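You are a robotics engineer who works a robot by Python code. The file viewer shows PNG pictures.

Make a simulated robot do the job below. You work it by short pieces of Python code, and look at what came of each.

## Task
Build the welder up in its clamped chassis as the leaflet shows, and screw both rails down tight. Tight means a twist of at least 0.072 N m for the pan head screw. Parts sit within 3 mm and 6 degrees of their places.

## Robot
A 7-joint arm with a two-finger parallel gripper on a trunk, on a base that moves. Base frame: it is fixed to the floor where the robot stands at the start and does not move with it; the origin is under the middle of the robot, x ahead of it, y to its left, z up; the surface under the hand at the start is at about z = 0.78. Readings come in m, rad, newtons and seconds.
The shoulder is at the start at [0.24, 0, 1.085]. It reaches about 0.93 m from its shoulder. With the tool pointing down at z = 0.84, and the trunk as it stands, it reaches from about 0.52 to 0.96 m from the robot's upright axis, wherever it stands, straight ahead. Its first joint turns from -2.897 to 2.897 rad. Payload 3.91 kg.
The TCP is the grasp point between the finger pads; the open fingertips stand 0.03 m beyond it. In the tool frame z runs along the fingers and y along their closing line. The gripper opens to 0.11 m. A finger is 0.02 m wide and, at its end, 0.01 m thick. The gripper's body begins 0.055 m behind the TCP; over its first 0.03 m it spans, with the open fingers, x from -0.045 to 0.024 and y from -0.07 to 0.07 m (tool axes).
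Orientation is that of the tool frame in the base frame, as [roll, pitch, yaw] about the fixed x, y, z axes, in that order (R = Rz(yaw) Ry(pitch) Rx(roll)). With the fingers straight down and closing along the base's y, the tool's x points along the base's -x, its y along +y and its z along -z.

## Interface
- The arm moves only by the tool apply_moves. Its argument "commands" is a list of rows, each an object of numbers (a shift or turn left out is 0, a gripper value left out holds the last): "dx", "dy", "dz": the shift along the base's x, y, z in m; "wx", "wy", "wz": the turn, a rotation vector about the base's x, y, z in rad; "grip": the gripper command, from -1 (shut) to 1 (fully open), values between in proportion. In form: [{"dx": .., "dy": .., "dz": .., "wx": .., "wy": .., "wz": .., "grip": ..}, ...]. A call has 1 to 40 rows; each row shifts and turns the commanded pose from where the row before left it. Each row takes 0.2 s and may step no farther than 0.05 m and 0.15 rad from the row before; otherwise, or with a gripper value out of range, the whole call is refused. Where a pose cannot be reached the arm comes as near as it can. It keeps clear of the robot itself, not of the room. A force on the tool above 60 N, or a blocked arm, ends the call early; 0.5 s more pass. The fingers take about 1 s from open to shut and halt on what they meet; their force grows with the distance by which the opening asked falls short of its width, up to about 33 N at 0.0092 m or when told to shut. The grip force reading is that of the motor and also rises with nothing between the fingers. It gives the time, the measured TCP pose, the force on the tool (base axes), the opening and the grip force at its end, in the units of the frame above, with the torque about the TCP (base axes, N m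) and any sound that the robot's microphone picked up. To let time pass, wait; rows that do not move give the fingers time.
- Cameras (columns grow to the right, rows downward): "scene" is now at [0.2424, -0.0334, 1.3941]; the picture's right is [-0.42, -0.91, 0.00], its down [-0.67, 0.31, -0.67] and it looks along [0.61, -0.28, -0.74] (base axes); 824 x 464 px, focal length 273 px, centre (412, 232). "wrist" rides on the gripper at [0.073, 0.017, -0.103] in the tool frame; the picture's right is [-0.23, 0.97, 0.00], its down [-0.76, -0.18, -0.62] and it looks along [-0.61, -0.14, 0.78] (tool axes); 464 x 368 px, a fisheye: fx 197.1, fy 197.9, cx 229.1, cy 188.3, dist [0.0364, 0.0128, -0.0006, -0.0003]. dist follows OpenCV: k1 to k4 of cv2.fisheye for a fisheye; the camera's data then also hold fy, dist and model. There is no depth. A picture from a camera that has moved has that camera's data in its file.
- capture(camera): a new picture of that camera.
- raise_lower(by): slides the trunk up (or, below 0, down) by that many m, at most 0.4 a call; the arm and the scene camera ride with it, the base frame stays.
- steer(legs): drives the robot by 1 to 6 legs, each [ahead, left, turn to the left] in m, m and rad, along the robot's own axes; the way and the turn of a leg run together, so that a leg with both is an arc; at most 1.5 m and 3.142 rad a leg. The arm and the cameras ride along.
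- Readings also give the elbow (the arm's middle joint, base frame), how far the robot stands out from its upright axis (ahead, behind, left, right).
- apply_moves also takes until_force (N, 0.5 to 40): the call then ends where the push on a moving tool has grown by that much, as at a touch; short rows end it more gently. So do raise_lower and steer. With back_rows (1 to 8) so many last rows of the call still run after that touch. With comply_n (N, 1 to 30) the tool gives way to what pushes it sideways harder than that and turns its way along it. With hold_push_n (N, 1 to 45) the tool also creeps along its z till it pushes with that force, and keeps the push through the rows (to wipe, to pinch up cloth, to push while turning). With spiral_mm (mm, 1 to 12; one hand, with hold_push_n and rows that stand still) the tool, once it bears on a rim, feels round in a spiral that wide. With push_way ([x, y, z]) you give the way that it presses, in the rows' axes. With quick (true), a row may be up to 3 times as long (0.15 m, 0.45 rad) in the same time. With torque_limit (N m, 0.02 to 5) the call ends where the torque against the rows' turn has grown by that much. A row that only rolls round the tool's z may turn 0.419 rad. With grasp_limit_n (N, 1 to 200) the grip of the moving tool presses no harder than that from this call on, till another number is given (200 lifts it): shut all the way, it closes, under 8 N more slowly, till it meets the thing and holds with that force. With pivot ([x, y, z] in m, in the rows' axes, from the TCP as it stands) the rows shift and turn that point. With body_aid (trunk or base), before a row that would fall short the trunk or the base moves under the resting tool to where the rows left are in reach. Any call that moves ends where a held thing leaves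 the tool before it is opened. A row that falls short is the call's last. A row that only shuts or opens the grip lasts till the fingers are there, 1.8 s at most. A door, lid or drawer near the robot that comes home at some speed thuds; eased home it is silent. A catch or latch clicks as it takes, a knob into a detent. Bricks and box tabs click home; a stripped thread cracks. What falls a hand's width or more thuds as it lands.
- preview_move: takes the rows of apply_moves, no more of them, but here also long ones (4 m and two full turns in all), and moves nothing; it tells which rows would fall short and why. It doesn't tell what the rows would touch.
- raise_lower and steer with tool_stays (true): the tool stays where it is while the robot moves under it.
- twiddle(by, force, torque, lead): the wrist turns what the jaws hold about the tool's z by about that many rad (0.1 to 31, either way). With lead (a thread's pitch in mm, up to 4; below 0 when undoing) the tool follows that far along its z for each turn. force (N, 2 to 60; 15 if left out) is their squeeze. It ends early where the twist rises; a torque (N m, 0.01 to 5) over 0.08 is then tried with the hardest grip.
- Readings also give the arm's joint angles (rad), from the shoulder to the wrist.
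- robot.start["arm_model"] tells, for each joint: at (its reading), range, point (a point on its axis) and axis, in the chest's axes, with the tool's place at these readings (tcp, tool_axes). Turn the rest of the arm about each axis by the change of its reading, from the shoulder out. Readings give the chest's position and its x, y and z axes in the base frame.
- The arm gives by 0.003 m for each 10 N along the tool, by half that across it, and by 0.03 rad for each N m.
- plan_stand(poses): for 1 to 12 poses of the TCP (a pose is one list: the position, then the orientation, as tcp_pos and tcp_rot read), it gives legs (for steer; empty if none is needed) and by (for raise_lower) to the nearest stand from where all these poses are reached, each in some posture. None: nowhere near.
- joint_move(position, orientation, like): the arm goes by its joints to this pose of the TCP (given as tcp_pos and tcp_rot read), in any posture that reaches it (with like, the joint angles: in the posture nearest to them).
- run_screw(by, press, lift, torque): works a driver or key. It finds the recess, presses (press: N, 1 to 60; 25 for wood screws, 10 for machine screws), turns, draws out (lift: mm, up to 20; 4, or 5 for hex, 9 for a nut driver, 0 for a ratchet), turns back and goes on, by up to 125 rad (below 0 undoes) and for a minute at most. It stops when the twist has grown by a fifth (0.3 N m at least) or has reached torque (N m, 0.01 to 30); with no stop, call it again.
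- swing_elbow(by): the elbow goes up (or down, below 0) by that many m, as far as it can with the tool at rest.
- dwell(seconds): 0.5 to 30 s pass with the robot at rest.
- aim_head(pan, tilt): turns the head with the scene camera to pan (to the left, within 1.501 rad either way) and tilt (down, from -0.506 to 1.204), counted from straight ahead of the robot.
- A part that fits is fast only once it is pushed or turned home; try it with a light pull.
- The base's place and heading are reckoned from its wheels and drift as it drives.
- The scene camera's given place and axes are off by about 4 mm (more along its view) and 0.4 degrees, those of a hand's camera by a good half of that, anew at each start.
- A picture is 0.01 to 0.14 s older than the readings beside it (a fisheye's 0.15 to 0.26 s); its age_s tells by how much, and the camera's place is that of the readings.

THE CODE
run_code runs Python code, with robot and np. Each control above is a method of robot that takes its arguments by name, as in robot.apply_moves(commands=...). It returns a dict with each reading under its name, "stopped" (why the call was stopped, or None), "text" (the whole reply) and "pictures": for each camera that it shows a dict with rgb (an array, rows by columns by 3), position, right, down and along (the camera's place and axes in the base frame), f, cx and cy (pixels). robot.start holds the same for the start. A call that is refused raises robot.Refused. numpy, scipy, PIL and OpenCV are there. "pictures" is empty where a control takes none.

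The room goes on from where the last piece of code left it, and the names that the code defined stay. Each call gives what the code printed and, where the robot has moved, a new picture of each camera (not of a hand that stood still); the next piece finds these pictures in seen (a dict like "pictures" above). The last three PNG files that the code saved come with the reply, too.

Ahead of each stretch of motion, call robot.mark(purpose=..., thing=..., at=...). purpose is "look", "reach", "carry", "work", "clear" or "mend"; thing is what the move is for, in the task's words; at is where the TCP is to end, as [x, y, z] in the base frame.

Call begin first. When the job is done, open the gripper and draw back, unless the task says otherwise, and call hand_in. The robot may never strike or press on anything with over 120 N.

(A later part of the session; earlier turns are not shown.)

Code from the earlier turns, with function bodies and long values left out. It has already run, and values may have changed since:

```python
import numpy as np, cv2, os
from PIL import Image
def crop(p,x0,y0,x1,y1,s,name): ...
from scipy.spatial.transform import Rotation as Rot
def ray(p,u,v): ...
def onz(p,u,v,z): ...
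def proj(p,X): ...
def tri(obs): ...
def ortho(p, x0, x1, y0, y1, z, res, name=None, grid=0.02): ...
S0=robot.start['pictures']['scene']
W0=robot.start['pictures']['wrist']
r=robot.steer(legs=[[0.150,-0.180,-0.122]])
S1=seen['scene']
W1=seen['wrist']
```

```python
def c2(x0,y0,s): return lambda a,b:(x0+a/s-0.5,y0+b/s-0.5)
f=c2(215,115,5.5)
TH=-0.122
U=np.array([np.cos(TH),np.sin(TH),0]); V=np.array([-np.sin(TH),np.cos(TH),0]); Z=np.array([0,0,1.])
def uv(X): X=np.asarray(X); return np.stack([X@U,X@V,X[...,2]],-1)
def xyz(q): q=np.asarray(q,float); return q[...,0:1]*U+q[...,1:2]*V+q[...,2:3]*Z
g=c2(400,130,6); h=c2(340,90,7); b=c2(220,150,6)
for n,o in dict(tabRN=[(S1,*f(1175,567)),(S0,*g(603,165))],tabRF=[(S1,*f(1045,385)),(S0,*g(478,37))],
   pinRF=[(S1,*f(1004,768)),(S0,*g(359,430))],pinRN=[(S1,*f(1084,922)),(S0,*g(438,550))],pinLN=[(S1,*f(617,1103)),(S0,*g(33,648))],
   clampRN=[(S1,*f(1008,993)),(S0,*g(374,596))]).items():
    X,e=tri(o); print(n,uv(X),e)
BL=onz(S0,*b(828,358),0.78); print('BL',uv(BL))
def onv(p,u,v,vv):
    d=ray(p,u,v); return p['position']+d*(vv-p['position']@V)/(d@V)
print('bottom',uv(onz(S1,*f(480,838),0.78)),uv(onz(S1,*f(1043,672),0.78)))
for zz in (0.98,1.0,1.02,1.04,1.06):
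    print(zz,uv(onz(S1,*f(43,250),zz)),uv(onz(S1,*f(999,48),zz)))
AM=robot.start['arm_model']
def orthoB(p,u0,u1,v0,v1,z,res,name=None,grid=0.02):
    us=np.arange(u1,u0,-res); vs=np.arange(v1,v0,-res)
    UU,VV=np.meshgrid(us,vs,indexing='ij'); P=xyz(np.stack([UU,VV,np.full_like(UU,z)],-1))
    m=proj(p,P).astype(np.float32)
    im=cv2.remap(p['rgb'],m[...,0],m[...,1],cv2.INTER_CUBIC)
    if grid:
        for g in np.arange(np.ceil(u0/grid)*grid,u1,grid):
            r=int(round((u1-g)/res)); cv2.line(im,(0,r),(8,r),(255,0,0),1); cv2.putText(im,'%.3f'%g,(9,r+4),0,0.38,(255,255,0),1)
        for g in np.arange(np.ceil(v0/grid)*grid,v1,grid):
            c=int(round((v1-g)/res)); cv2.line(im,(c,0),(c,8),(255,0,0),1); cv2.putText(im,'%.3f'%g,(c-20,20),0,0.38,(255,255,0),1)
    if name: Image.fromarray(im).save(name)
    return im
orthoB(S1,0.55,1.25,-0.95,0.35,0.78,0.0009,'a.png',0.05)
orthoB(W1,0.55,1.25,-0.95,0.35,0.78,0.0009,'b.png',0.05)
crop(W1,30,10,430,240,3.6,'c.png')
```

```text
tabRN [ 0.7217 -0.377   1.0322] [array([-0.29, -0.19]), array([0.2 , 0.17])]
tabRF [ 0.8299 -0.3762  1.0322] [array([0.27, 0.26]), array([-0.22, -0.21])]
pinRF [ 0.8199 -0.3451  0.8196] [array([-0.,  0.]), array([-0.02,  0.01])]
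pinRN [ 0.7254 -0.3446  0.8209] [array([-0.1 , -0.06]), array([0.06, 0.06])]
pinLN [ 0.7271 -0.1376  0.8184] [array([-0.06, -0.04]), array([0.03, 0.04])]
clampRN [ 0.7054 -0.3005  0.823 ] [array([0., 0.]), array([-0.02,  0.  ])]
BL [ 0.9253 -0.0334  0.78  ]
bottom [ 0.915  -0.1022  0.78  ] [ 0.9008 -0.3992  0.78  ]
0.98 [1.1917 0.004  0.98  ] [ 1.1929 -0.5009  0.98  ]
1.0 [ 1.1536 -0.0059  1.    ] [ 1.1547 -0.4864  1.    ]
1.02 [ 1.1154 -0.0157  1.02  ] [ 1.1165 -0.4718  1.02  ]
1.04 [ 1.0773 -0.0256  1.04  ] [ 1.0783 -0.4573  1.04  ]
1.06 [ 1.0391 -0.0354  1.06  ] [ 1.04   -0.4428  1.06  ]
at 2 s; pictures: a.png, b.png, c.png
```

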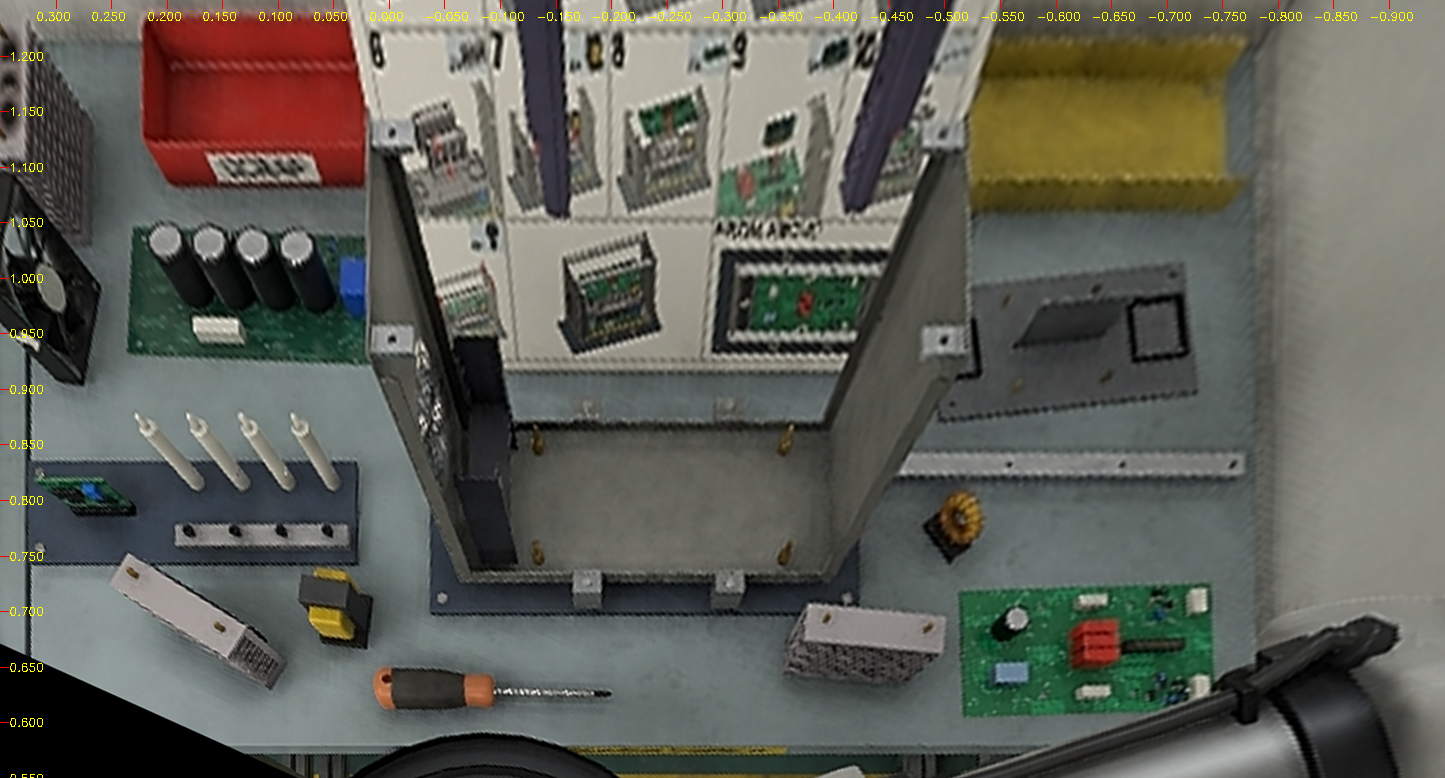

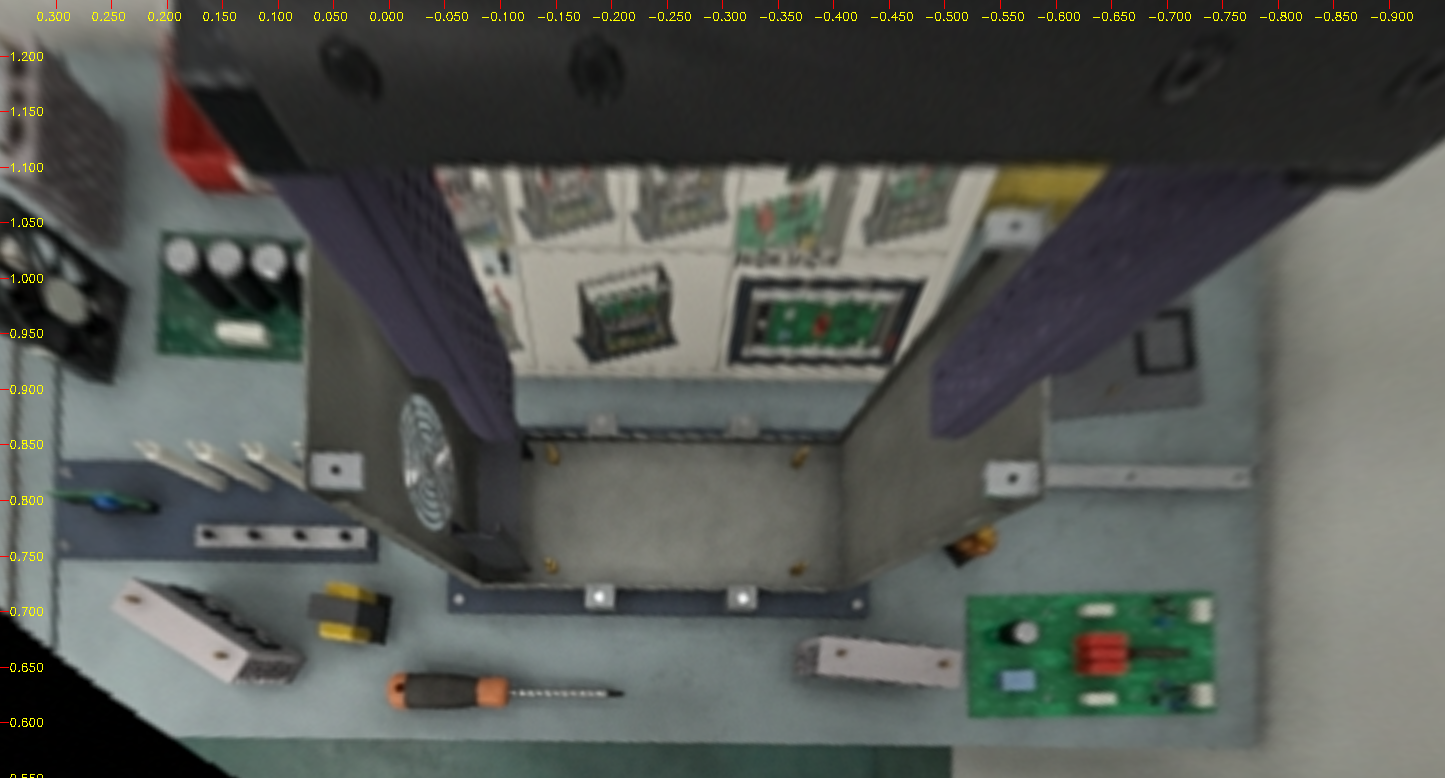

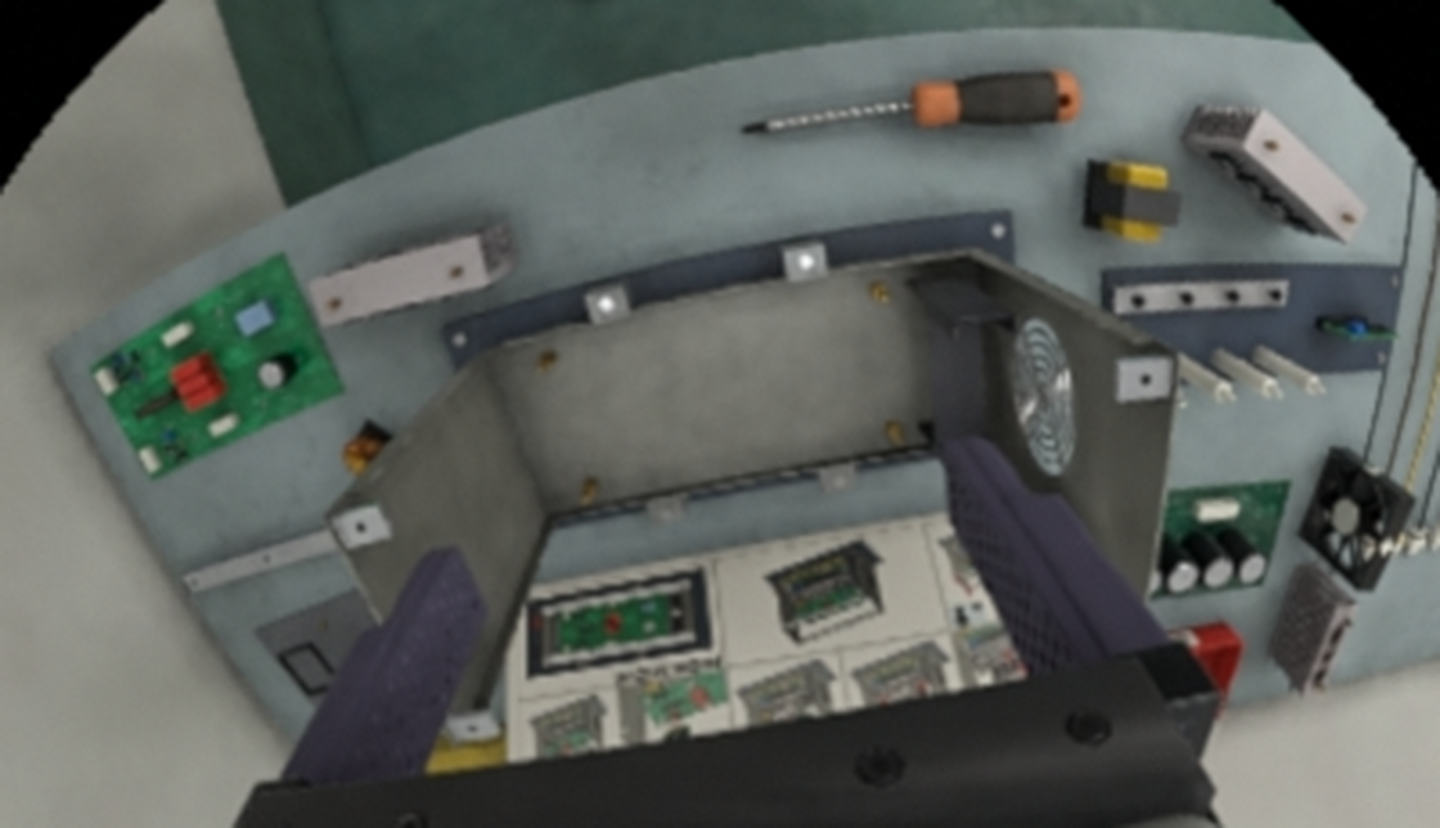

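```python
from scipy.spatial.transform import Slerp
import pickle
B=np.stack([U,V,Z],1)   # bench -> base
R0=np.array([[-1,0,0],[0,1,0],[0,0,-1.]])  # tool down, in bench axes
def Rb(yaw=0,pitch=0,roll=0):
    # degrees; pitch>0 tilts the fingers away from the camera side (forward); roll about the hand's forward axis; yaw about the vertical
    return Rot.from_euler('z',yaw,degrees=True).as_matrix()@Rot.from_euler('y',-pitch,degrees=True).as_matrix()@Rot.from_euler('x',roll,degrees=True).as_matrix()@R0
ST={'r':r,'grip':1.0}
LOG=[]
def cur():
    r=ST['r']; return uv(np.array(r['tcp_pos'])), B.T@Rot.from_euler('xyz',r['tcp_rot']).as_matrix()
def g_of(w): return float(np.clip(w/0.055-1,-1,1))
def plan(wps,v=0.04,w=0.12,blend=0.04,start=None,ease=True):
    p0,Rr=start if start is not None else cur()
    P=[np.array(p0,float)];Rs=[Rr];G=[ST['grip']]
    for wp in wps:
        P.append(np.array(wp[0],float) if wp[0] is not None else P[-1]); Rs.append(wp[1] if len(wp)>1 and wp[1] is not None else Rs[-1]); G.append(wp[2] if len(wp)>2 and wp[2] is not None else G[-1])
    P=np.array(P); RR=Rot.from_matrix(np.array(Rs)); n=len(P)
    d=np.linalg.norm(np.diff(P,axis=0),axis=1); a=np.array([(RR[i+1]*RR[i].inv()).magnitude() for i in range(n-1)])
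    c=np.maximum(np.maximum(d/v,a/w),1e-3); T=np.r_[0,np.cumsum(c)]
    sl=Slerp(T,RR)
    def pos(t):
        p=np.array([np.interp(t,T,P[:,k]) for k in range(3)])
        for i in range(1,n-1):
            b0=min(blend/max(d[i-1],1e-6),0.45)*c[i-1]; b1=min(blend/max(d[i],1e-6),0.45)*c[i]
            if T[i]-b0<t<T[i]+b1:
                s=(t-(T[i]-b0))/(b0+b1)
                A=P[i]+(P[i-1]-P[i])*b0/c[i-1]; C=P[i]+(P[i+1]-P[i])*b1/c[i]
                p=(1-s)**2*A+2*s*(1-s)*P[i]+s*s*C
        return p
    L=T[-1]
    if ease:
        N=max(int(np.ceil(L+1.6)),2); sp=np.ones(N)
        for i,e in enumerate((0.4,0.8)):
            if i<N: sp[i]=min(sp[i],e); sp[N-1-i]=min(sp[N-1-i],e)
    else:
        N=max(int(np.ceil(L-1e-6)),1); sp=np.ones(N)
    ts=np.r_[0,np.cumsum(sp)]/sp.sum()*L; ts[-1]=L; ts=np.clip(ts,0,L)
    rows=[]; path=[]
    pp=P[0]; rp=RR[0]
    for t in ts[1:]:
        p=pos(t); q=sl([t])[0]
        dp=B@(p-pp); dw=B@((q*rp.inv()).as_rotvec())
        rows.append(dict(dx=float(dp[0]),dy=float(dp[1]),dz=float(dp[2]),wx=float(dw[0]),wy=float(dw[1]),wz=float(dw[2]),grip=float(np.interp(t,T,G))))
        pp,rp=p,q; path.append((p,q.as_matrix()))
    return rows,path
def ypr(R):
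    M=R@R0.T; y,p,ro=Rot.from_matrix(M).as_euler('ZYX',degrees=True); return np.array([y,-p,ro])
def show(r=None):
    r=r or ST['r']; p,R=cur()
    print('t',r['time'],'tcp',p,'ypr',np.round(ypr(R),2),'F',np.round(B.T@np.array(r['contact_force']),1),'T',np.round(B.T@np.array(r['wrist_torque']),2),'w',r['grip_width'],'ff',r['finger_force'],'stop',r['stopped'])
    print('   q',r['joint angles'],'elbow',uv(np.array(r['elbow'])),'trunk',r['trunk travel left (down, up)'])
    std=('time:','tcp_pos','tcp_rot','contact_force','wrist_torque','grip_width','finger_force','joint angles','elbow','trunk travel','robot x','stands out','chest','head pan')
    for l in r['text'].split('\n'):
        if not l.startswith(std) and l.strip(): print('   >>',l)
def took(r):
    ST['r']=r; LOG.append({k:v for k,v in r.items() if k!='pictures'}); show(r); return r
def run(rows,**kw):
    for i in range(0,len(rows),40):
        r=robot.apply_moves(commands=rows[i:i+40],**kw)
        if 'grip' in rows[i:i+40][-1]: ST['grip']=rows[i:i+40][-1]['grip']
        took(r)
        if r['stopped']: break
    return r
def go(wps,v=0.04,w=0.12,blend=0.04,ease=True,**kw):
    rows,_=plan(wps,v,w,blend,ease=ease); return run(rows,**kw)
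def prev(wps,start=None,v=0.04,w=0.12,**k):
    rows,_=plan(wps,v,w,start=start,**k)
    if len(rows)>40: rows,_=plan(wps,v*len(rows)/34,w*len(rows)/34,start=start,**k)
    r=robot.preview_move(commands=rows); print(len(rows),'rows:',r['text']); return r
def mark(purpose,thing,q): robot.mark(purpose=purpose,thing=thing,at=[float(round(x,4)) for x in xyz(q)])
PIC={}
def snap(name,cam='wrist'):
    rr=robot.capture(camera=cam); p=rr['pictures'][cam]; p=dict(p); p['tcp']=cur(); p['gw']=ST['r']['grip_width']; PIC[name]=p; return p
PIC.update(S0=S0,W0=W0,S1=S1,W1=W1); W1['tcp']=cur()
show()
prev([([0.83,-0.29,1.11],Rb(0,25)),([0.915,-0.32,1.04],Rb(0,38))])
```

```text
t 2.3 tcp [ 0.7096 -0.2446  1.1403] ypr [ 0.54 -0.   -0.09] F [-0.2 -0.  -0.2] T [-0.01 -0.02  0.01] w 0.1101 ff 0.2 stop None
   q [1.426, 1.895, -0.958, 2.122, -0.948, 1.871, -2.244] elbow [ 0.4805 -0.4944  1.2173] trunk [-0.6, 0.082]
9 rows: every row is in reach
at 2 s; pictures: scene, wrist
```

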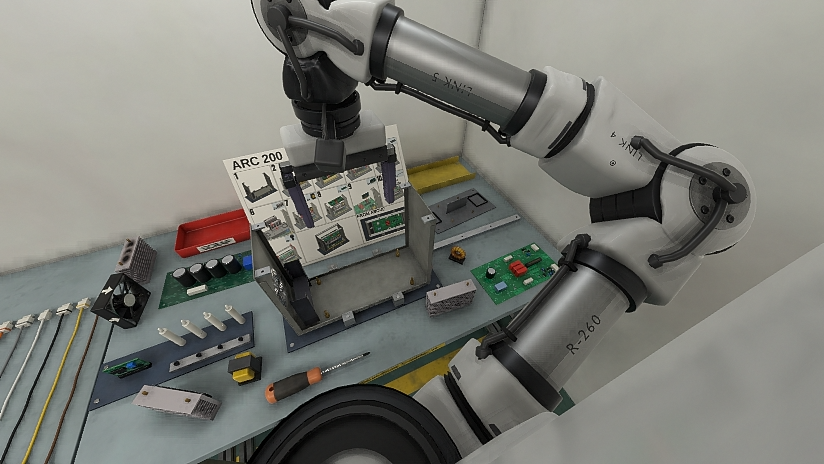

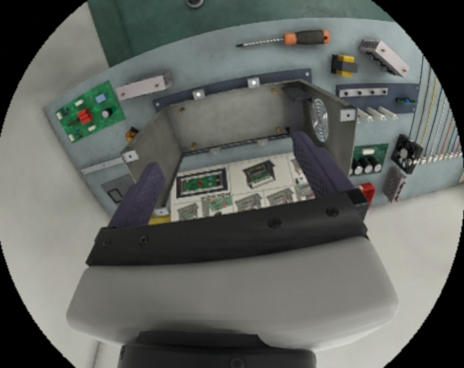

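```python
mark("look","leaflet",[0.915,-0.31,1.04])
go([([0.83,-0.285,1.11],Rb(0,25)),([0.915,-0.31,1.04],Rb(0,38))])
L1=snap('L1')
def planeview(p,O,ex,ey,w,h,res,name=None):
    # O top-left corner (bench), ex right, ey down
    a=np.arange(0,w,res); b_=np.arange(0,h,res); A,Bb=np.meshgrid(a,b_)
    P=xyz(np.array(O)+A[...,None]*np.array(ex)+Bb[...,None]*np.array(ey))
    m=proj(p,P).astype(np.float32)
    im=cv2.remap(p['rgb'],m[...,0],m[...,1],cv2.INTER_LANCZOS4)
    if name: Image.fromarray(im).save(name)
    return im
LO=np.array([1.033,-0.037,1.063]); Lx=np.array([0,-1,0.]); Ly=np.array([-0.135,0,-0.263]); Ly/=np.linalg.norm(Ly)
planeview(L1,LO,Lx,Ly,0.42,0.31,0.0003,'a.png')
```

```text
t 4.6 tcp [ 0.9147 -0.3104  1.0403] ypr [ 0.14 37.7  -0.09] F [ 0.1  0.  -0.6] T [-0.01  0.03  0.  ] w 0.1101 ff 0.1 stop None
   q [1.375, 1.607, -1.272, 2.054, -1.822, 1.312, -2.428] elbow [ 0.5063 -0.5108  1.1088] trunk [-0.6, 0.082]
   >> joints allow a turn about the tool's z of: [5.76, -0.524]
at 5 s; pictures: scene, wrist, a.png
```

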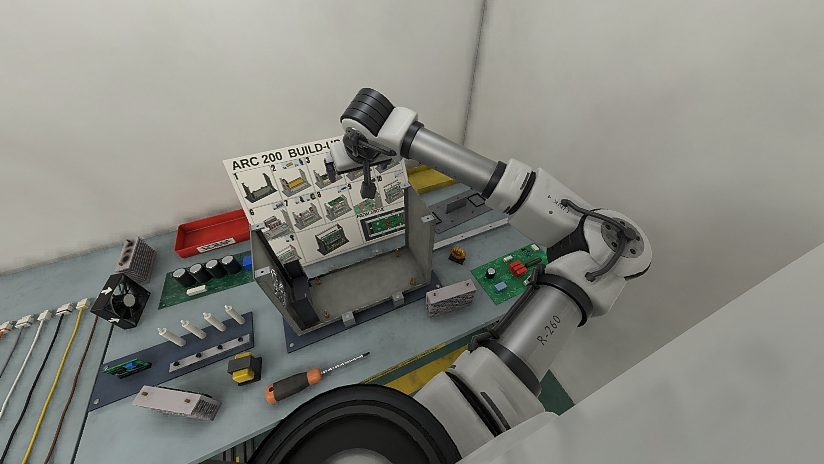

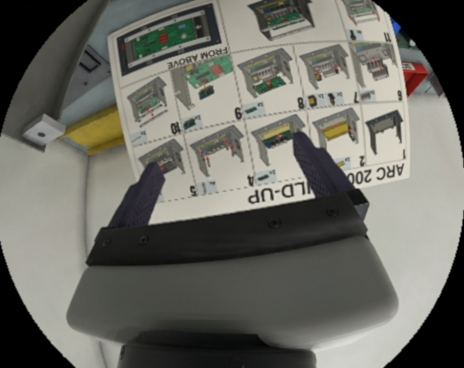

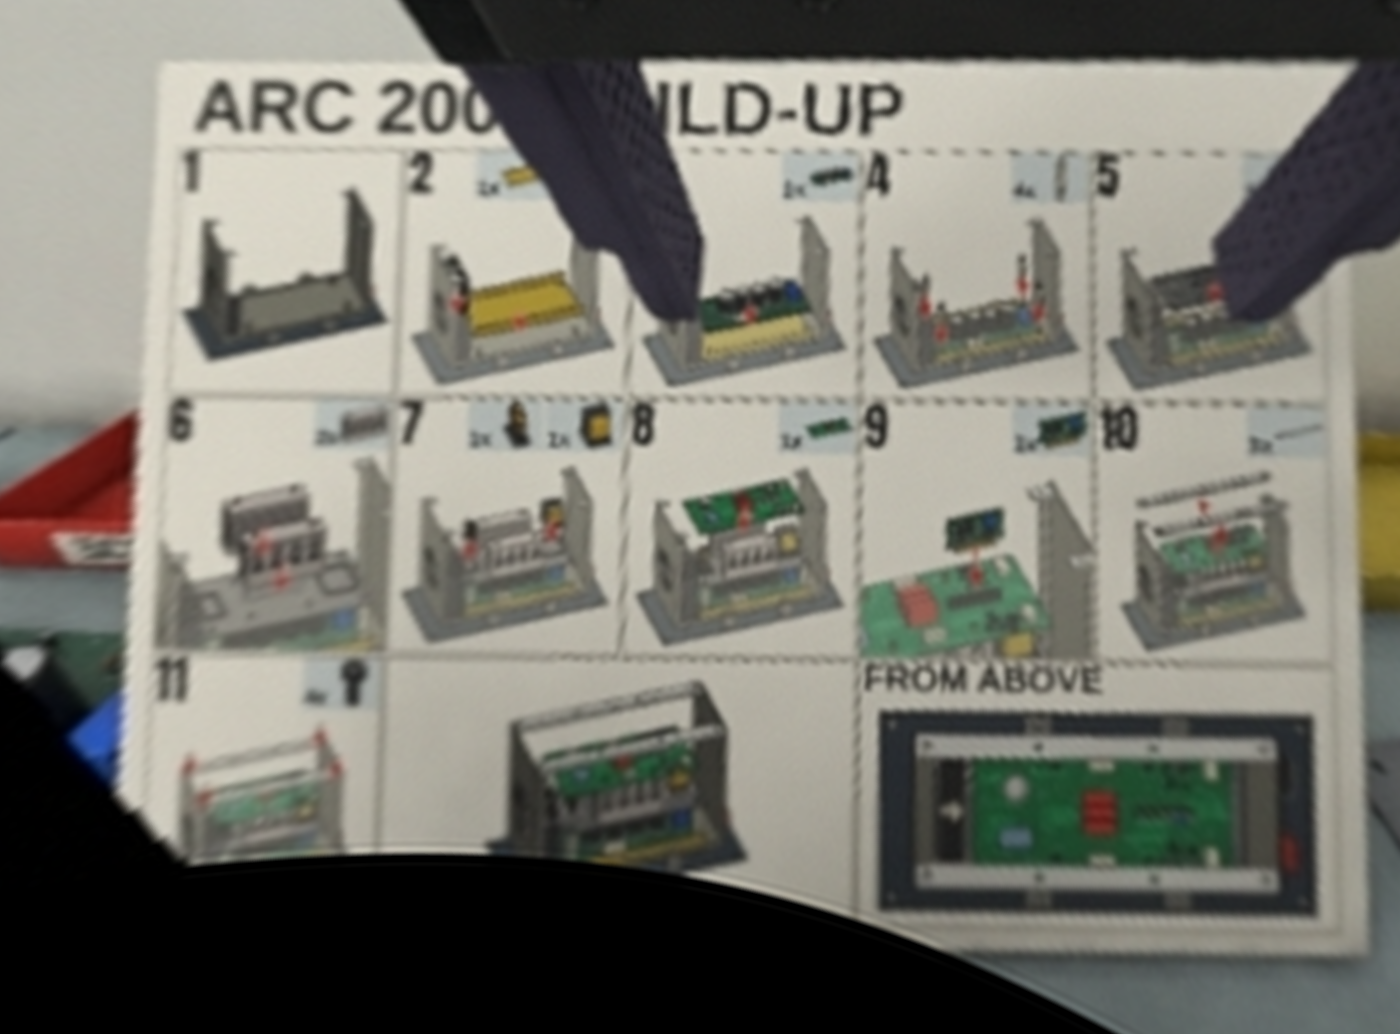

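```python
S2=seen['scene']; PIC['S2']=S2
def Lpx(a,b_,p=L1,res=0.0003): return proj(p,xyz(LO+a*res*Lx+b_*res*Ly))
TL,e=tri([(L1,*Lpx(161,62)),(S1,*f(43,250))]); print(uv(TL),e)
for n,(a,b_),sp in [('g1',(857,660),f(770,557)),('g2',(381,657),f(437,650)),('g3',(857,912),f(818,708)),('g4',(396,399),f(376,467))]:
    X,e=tri([(L1,*Lpx(a,b_)),(S1,*sp)]); print(n,uv(X),e)
planeview(L1,LO+0.255*Lx+0.195*Ly,Lx,Ly,0.15,0.09,0.00011,'a.png')
planeview(L1,LO+0.255*Lx+0.115*Ly,Lx,Ly,0.15,0.085,0.00011,'b.png')
crop(L1,0,0,190,170,6,'c.png')
```

```text
[ 1.0895 -0.0238  1.036 ] [array([ 0.52, -1.29]), array([ 0.12, -1.  ])]
g1 [ 0.9968 -0.2881  0.8236] [array([4.34, 1.68]), array([2.28, 0.69])]
g2 [ 0.9844 -0.1122  0.8401] [array([0.91, 2.11]), array([0.79, 1.04])]
g3 [ 0.9323 -0.2875  0.7701] [array([4.77, 0.44]), array([ 2.3, -0. ])]
g4 [ 1.0334 -0.1146  0.9218] [array([-0.02,  0.76]), array([0.1 , 0.46])]
at 5 s; pictures: a.png, b.png, c.png
```

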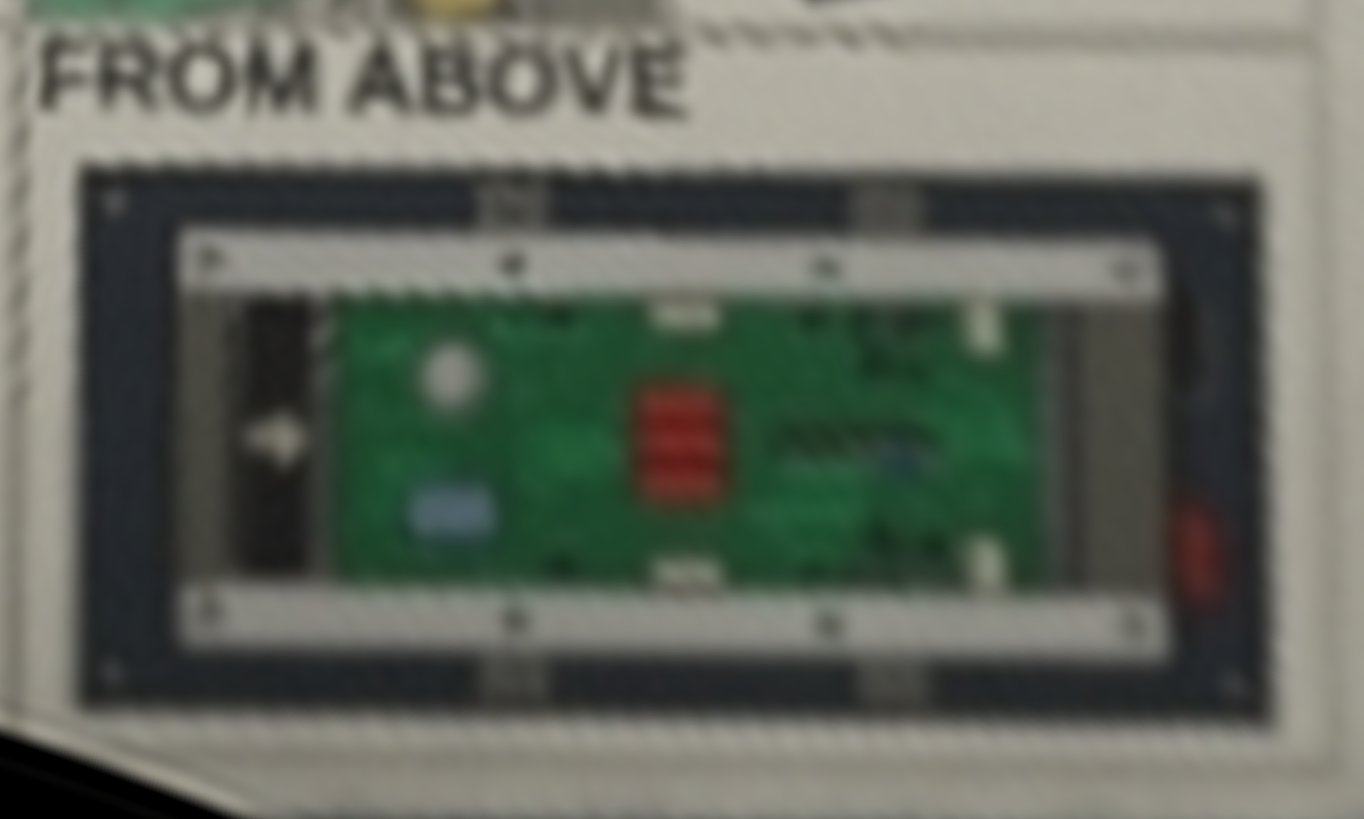

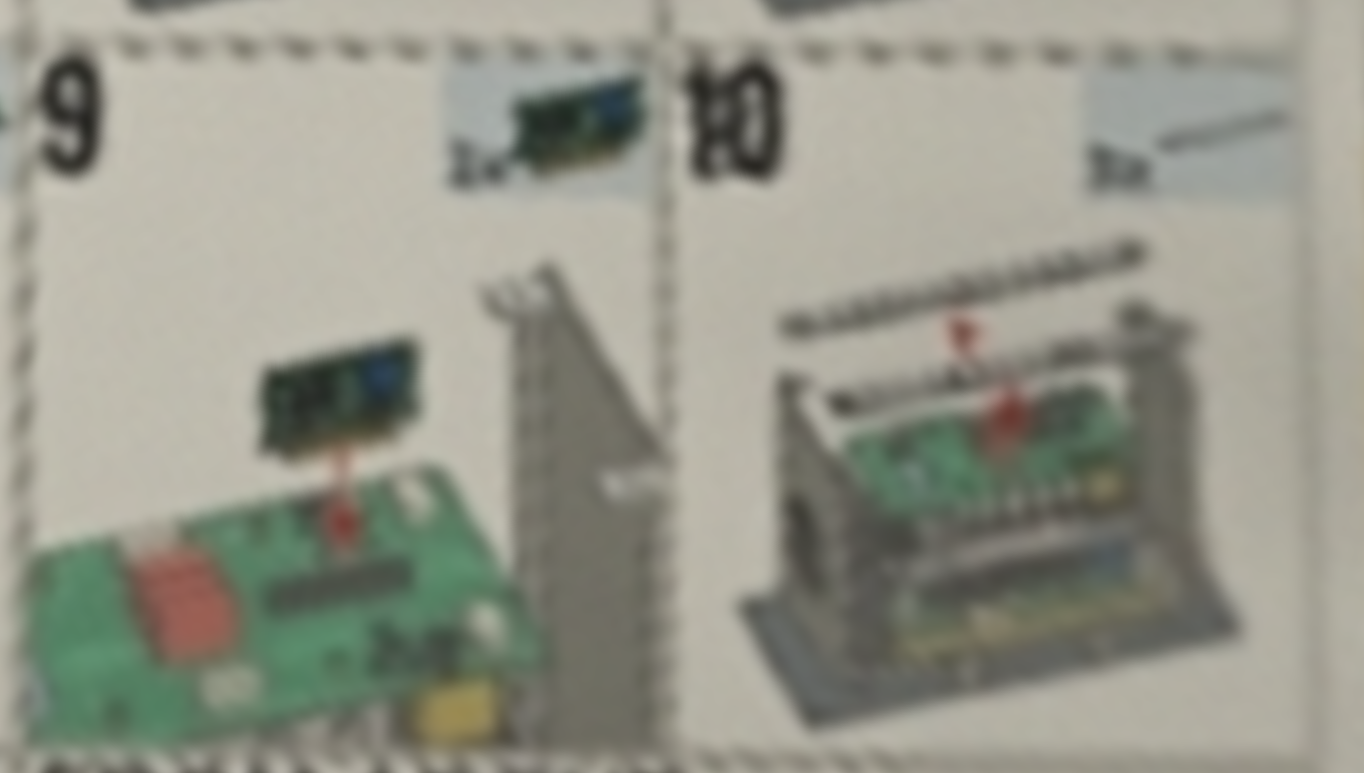

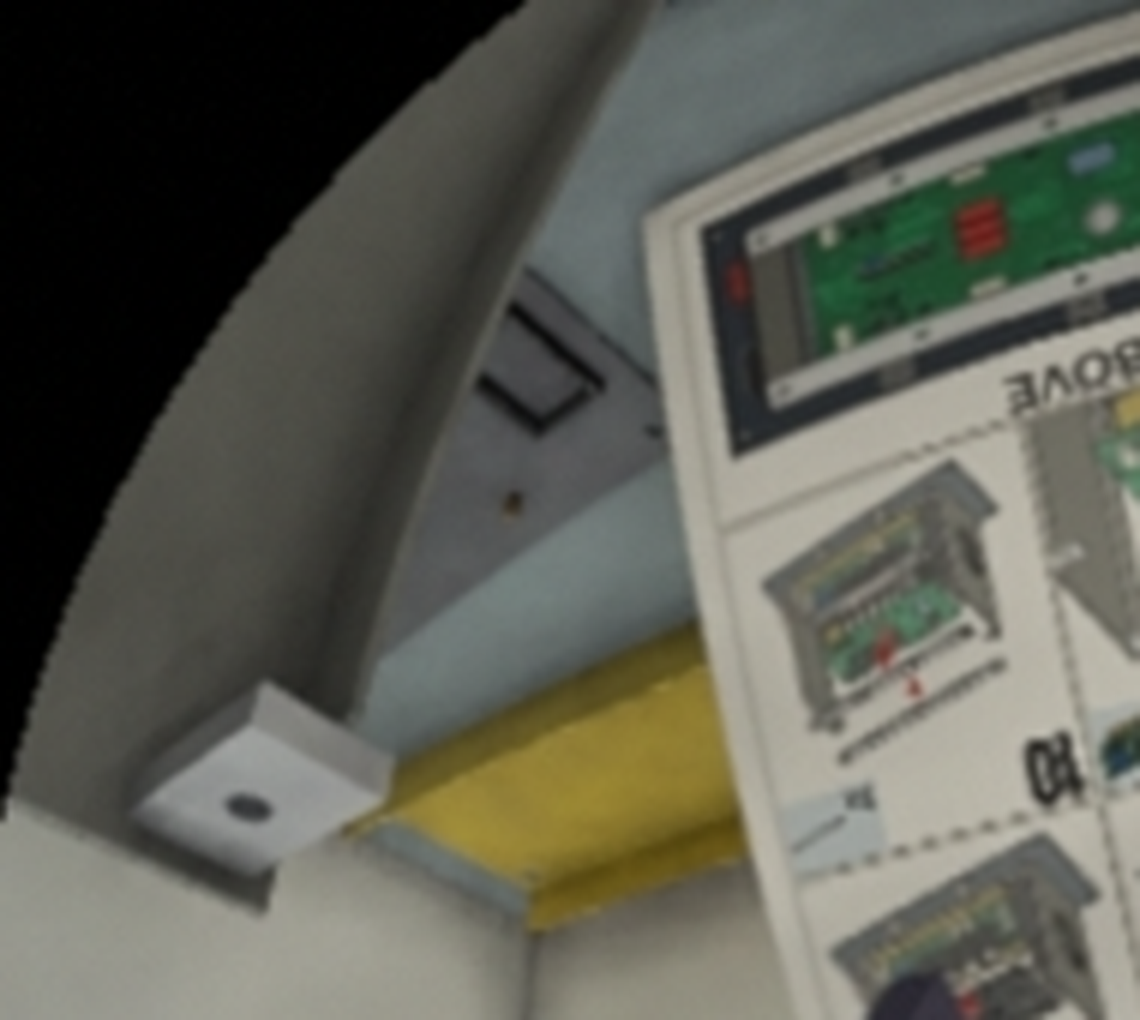

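```python
w1=c2(30,10,3.6)
pts={}
for n,(a,b_),sp in [('plateBL',(880,911),w1(704,568)),('plateBR',(1316,918),w1(527,600)),('plateTR',(1312,716),w1(526,676)),('plateTL',(879,711),w1(712,650)),('g',(857,660),w1(724,668)),('red',(1100,813),w1(613,623))]:
    X,e=tri([(L1,*Lpx(a,b_)),(W1,*sp)]); print(n,uv(X),e); pts[n]=uv(X)
X,e=tri([(L1,*c2(0,0,6)(248,805)),(W1,*w1(473,728))]); print('tabRF',uv(X),e)
```

```text
plateBL [ 0.9269 -0.3033  0.7747] [array([-1.07, -0.49]), array([0.53, 0.29])]
plateBR [ 0.9331 -0.4628  0.7576] [array([ 0.38, -0.42]), array([-0.23,  0.19])]
plateTR [ 0.9726 -0.4674  0.8129] [array([ 0.24, -1.51]), array([-0.28,  0.8 ])]
plateTL [ 0.9501 -0.3022  0.8494] [array([-0.94, -1.07]), array([0.43, 0.56])]
g [ 0.955  -0.2946  0.8669] [array([-0.95, -1.81]), array([0.41, 0.92])]
red [ 0.9599 -0.3895  0.7762] [array([-0.38,  0.11]), array([ 0.22, -0.02])]
tabRF [ 0.8378 -0.3912  1.019 ] [array([-1.47, -3.53]), array([0.09, 1.16])]
at 5 s; pictures: none, as the robot has not moved
```

```python
mark("look","leaflet",[0.965,-0.195,1.014])
go([([0.965,-0.195,1.014],Rb(0,52))],v=0.03)
L2=snap('L2')
LO=np.array([1.06,-0.03,1.045]); Ly=np.array([-0.14,0,-0.265]); Ly/=np.linalg.norm(Ly)
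planeview(L2,LO,Lx,Ly,0.42,0.31,0.0003,'a.png')
```

```text
t 6.3 tcp [ 0.9666 -0.1946  1.014 ] ypr [-0.32 52.48  0.38] F [ 1.1 -0.5 -0.1] T [-0.02 -0.01 -0.02] w 0.1101 ff 0.1 stop None
   q [1.138, 1.541, -1.403, 2.136, -2.292, 1.241, -2.056] elbow [ 0.5844 -0.4743  1.0806] trunk [-0.6, 0.082]
   >> joints allow a turn about the tool's z of: [5.76, -1.396]
at 6 s; pictures: scene, wrist, a.png
```

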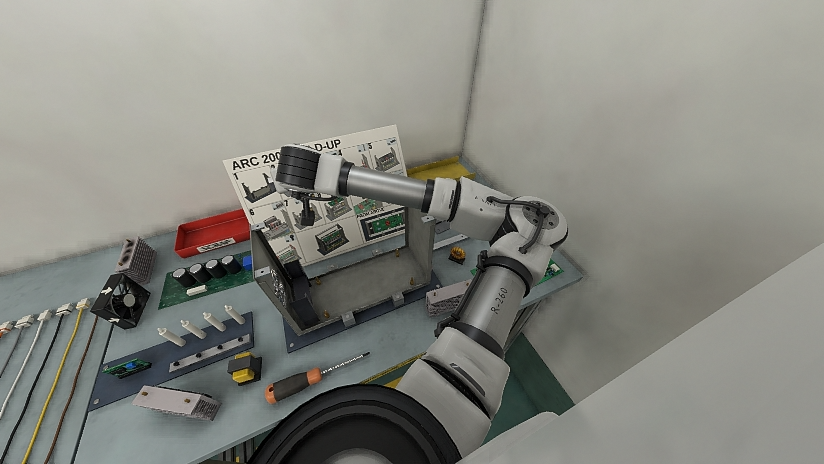

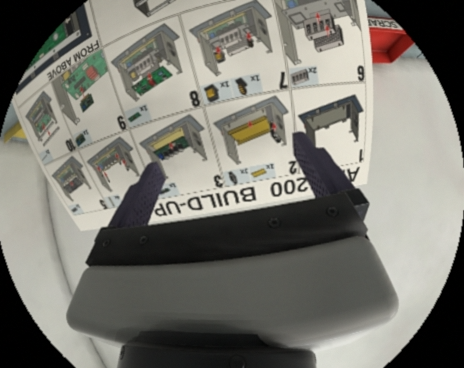

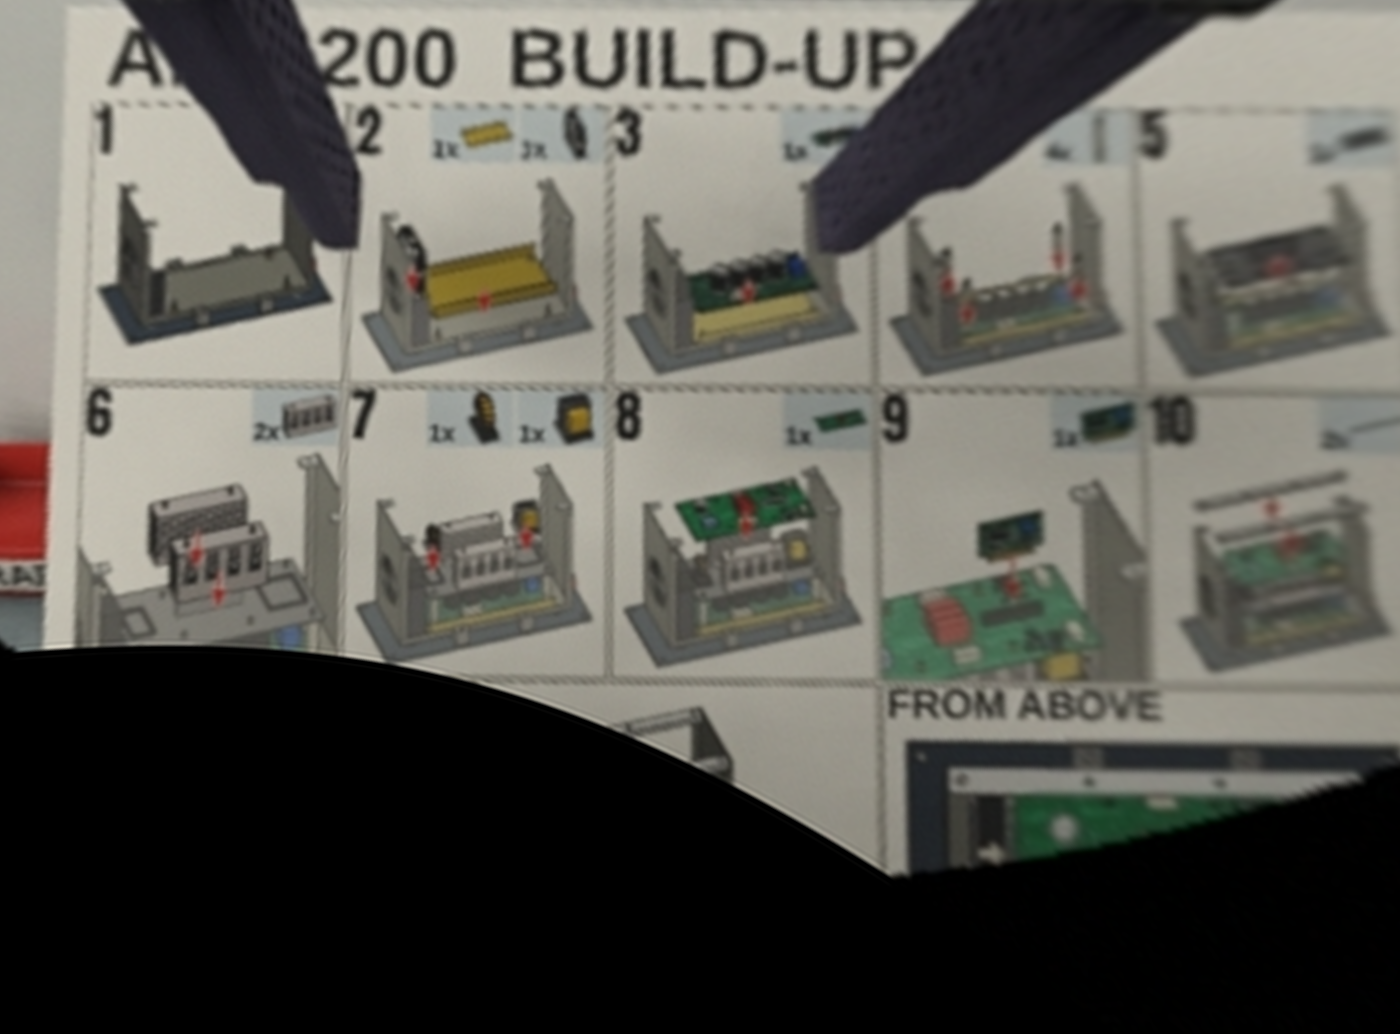

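```python
def LV(p,a0,b0,a1,b1,name,s=3.0,sharp=1.0):
    im=planeview(p,LO+a0*0.0003*Lx+b0*0.0003*Ly,Lx,Ly,(a1-a0)*0.0003,(b1-b0)*0.0003,0.0003/s).astype(np.float32)
    bl=cv2.GaussianBlur(im,(0,0),3.0*s); im=im+sharp*(im-bl); im=np.clip(im*1.2,0,255).astype(np.uint8)
    Image.fromarray(im).save(name)
LV(L2,345,105,880,385,'a.png',2.7)
LV(L2,75,385,610,670,'b.png',2.7)
LV(L2,610,385,1145,680,'c.png',2.7)
```

```text
at 6 s; pictures: a.png, b.png, c.png
```

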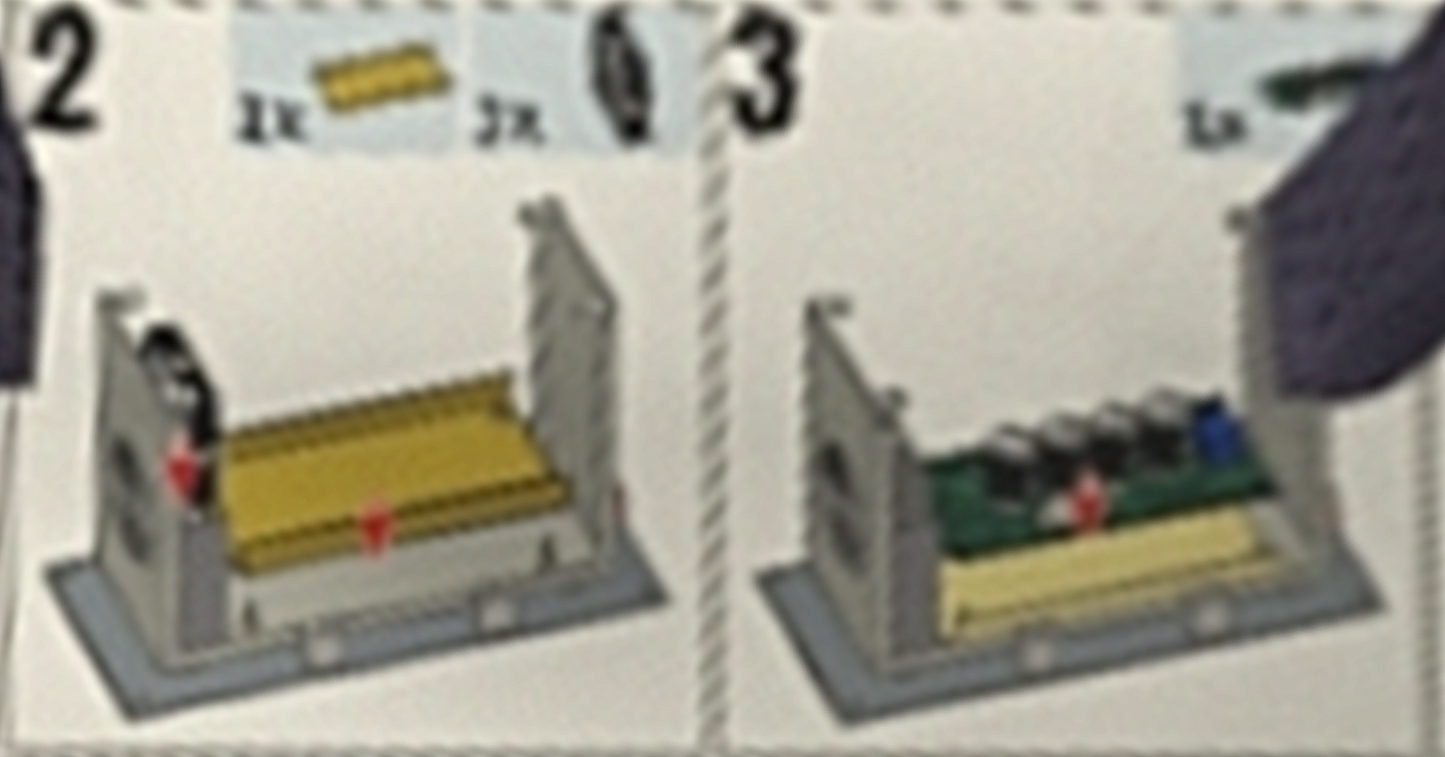

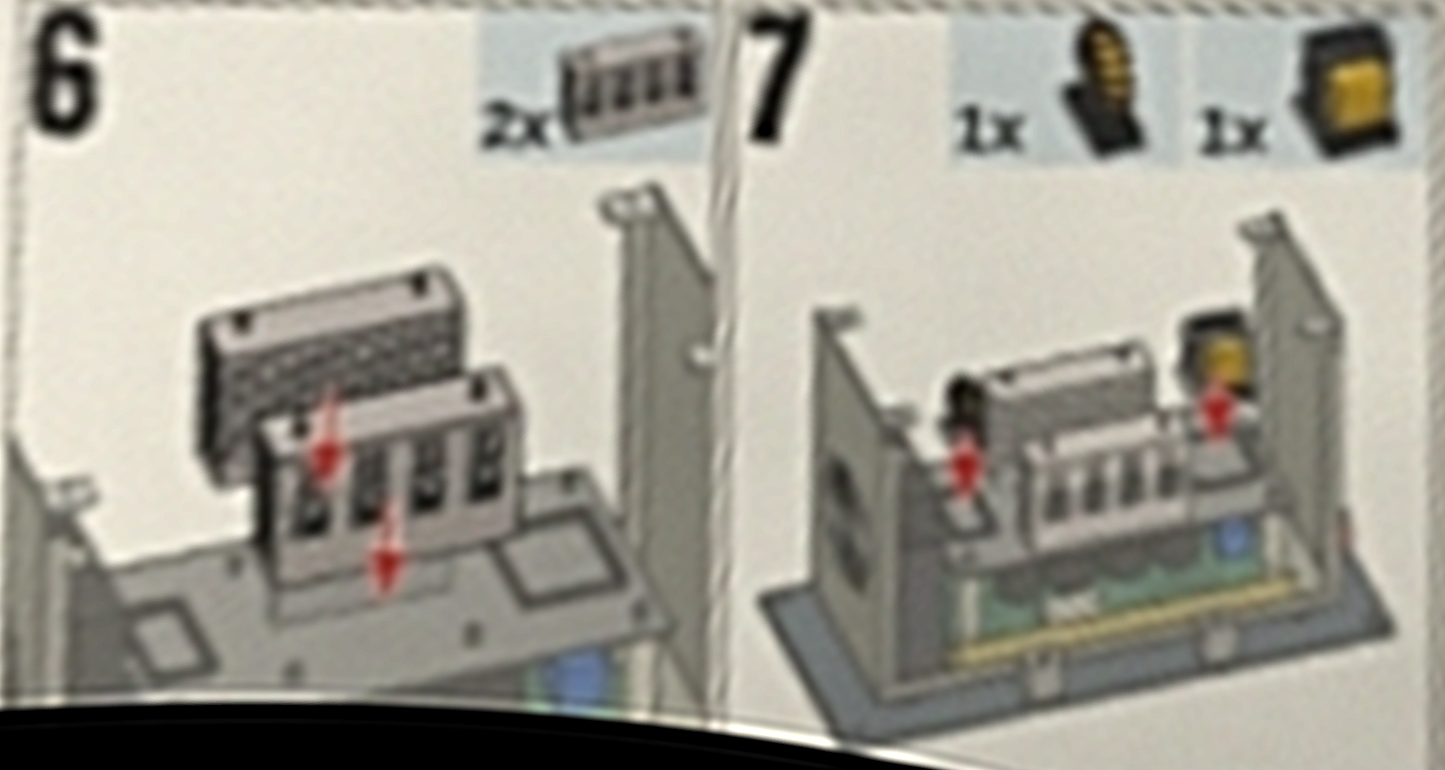

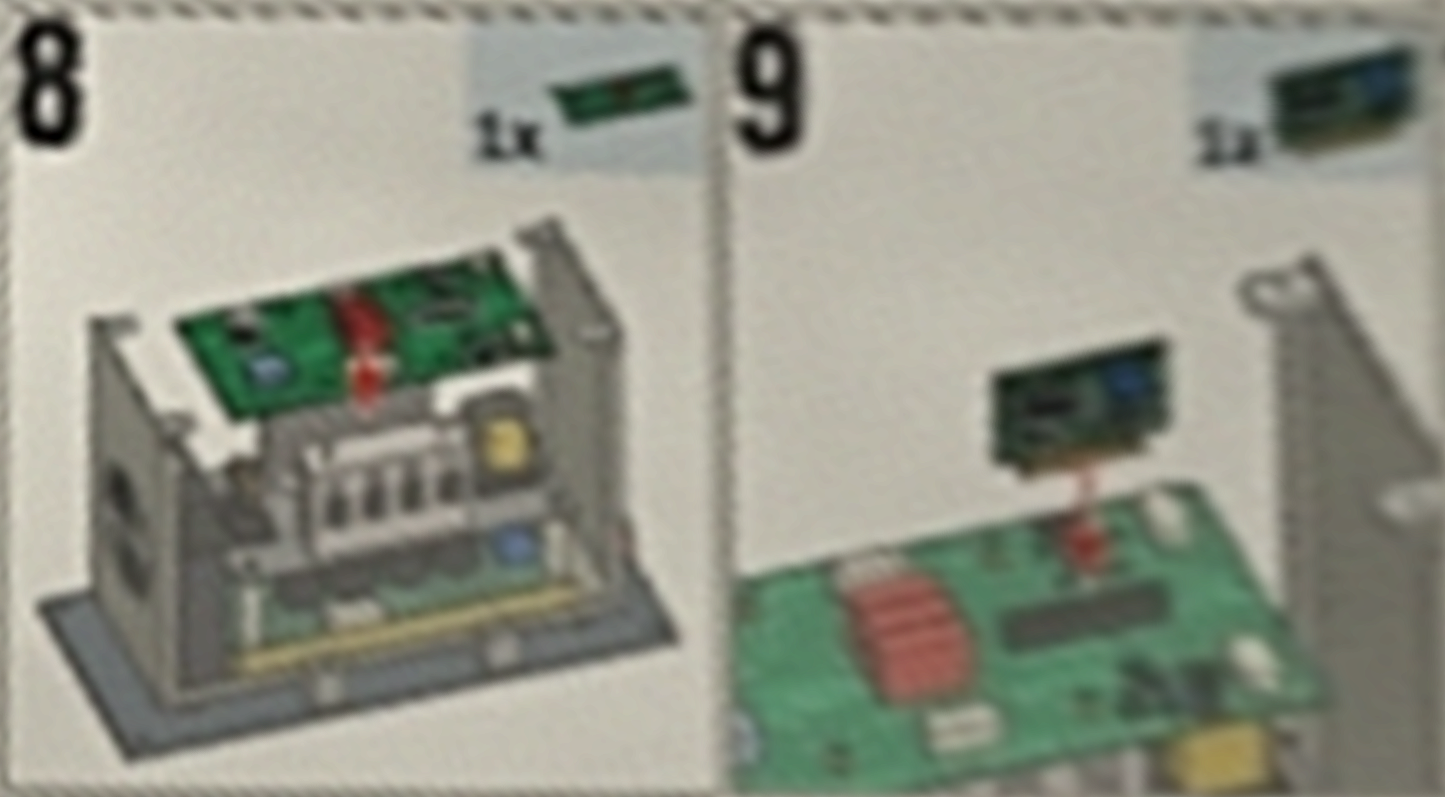

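```python
AX=np.array(AM['axis'],float); AX/=np.linalg.norm(AX,axis=1,keepdims=True); PT=np.array(AM['point']); Q0=np.array(AM['at']); QR=np.array(AM['range'])
TCP0=np.array(AM['tcp']); RT0=np.array(AM['tool_axes']).T
def fk(q):
    R=np.eye(3); t=np.zeros(3); pts=[];axs=[]
    for i in range(7):
        a=R@AX[i]; p=R@PT[i]+t; pts.append(p); axs.append(a)
        Ri=Rot.from_rotvec(a*(q[i]-Q0[i])).as_matrix(); R=Ri@R; t=Ri@(t-p)+p
    return R@TCP0+t,R@RT0,np.array(pts),np.array(axs)
def chest(r=None):
    r=r or ST['r']; return uv(np.array(r['chest position'])), B.T@np.array(r['chest axes']).T
def fkb(q,ch=None):
    c,C=ch or chest(); p,R,pts,axs=fk(q); return c+C@p,C@R,c+pts@C.T,axs@C.T
def sim(path,q=None,ch=None,verbose=True):
    q=np.array(q if q is not None else ST['r']['joint angles'],float); out=[]
    for p,R in path:
        for it in range(30):
            p1,R1,pts,axs=fkb(q,ch); e=np.r_[p-p1,Rot.from_matrix(R@R1.T).as_rotvec()]
            if np.linalg.norm(e)<1e-4: break
            J=np.r_[np.cross(axs,p1-pts).T,axs.T]; dq=J.T@np.linalg.solve(J@J.T+1e-4*np.eye(6),e); q=np.clip(q+dq*min(1,0.2/np.abs(dq).max()),QR[:,0],QR[:,1])
        out.append((q.copy(),pts[3],pts[5],np.linalg.norm(e)))
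    return out
for L in [r]+LOG:
    p,R,pts,_=fkb(L['joint angles'],chest(L)); print(p-uv(np.array(L['tcp_pos'])),pts[3],uv(np.array(L['elbow'])))
rows,path=plan([([0.83,-0.285,1.11],Rb(0,25)),([0.915,-0.31,1.04],Rb(0,38)),([0.965,-0.195,1.014],Rb(0,52))],start=W1['tcp'],blend=0.001)
o=sim(path,r['joint angles']); print(o[-1])
pv=robot.preview_move(commands=[dict(dz=0.02)]); print(pv)
crop(S1,85,225,175,335,11,'a.png'); crop(S1,245,215,335,345,9,'b.png'); crop(W1,270,70,370,170,11,'c.png')
```

```text
[-0.0003 -0.0009 -0.0002] [ 0.4782 -0.4937  1.2183] [ 0.4805 -0.4944  1.2173]
[ 0.0006 -0.0002 -0.0007] [ 0.5046 -0.5124  1.1081] [ 0.5063 -0.5108  1.1088]
[-0.0011 -0.0012 -0.0003] [ 0.5839 -0.4781  1.0798] [ 0.5844 -0.4743  1.0806]
(array([ 1.1352,  1.553 , -1.4053,  2.1338, -2.28  ,  1.2427, -2.055 ]), array([ 0.5848, -0.4776,  1.084 ]), array([ 0.8035, -0.195 ,  1.1402]), np.float64(7.295522673080626e-07))
{'stopped': None, 'text': 'every row is in reach', 'every row is in reach': '', 'pictures': {}}
at 6 s; pictures: scene, wrist, a.png, b.png, c.png
```

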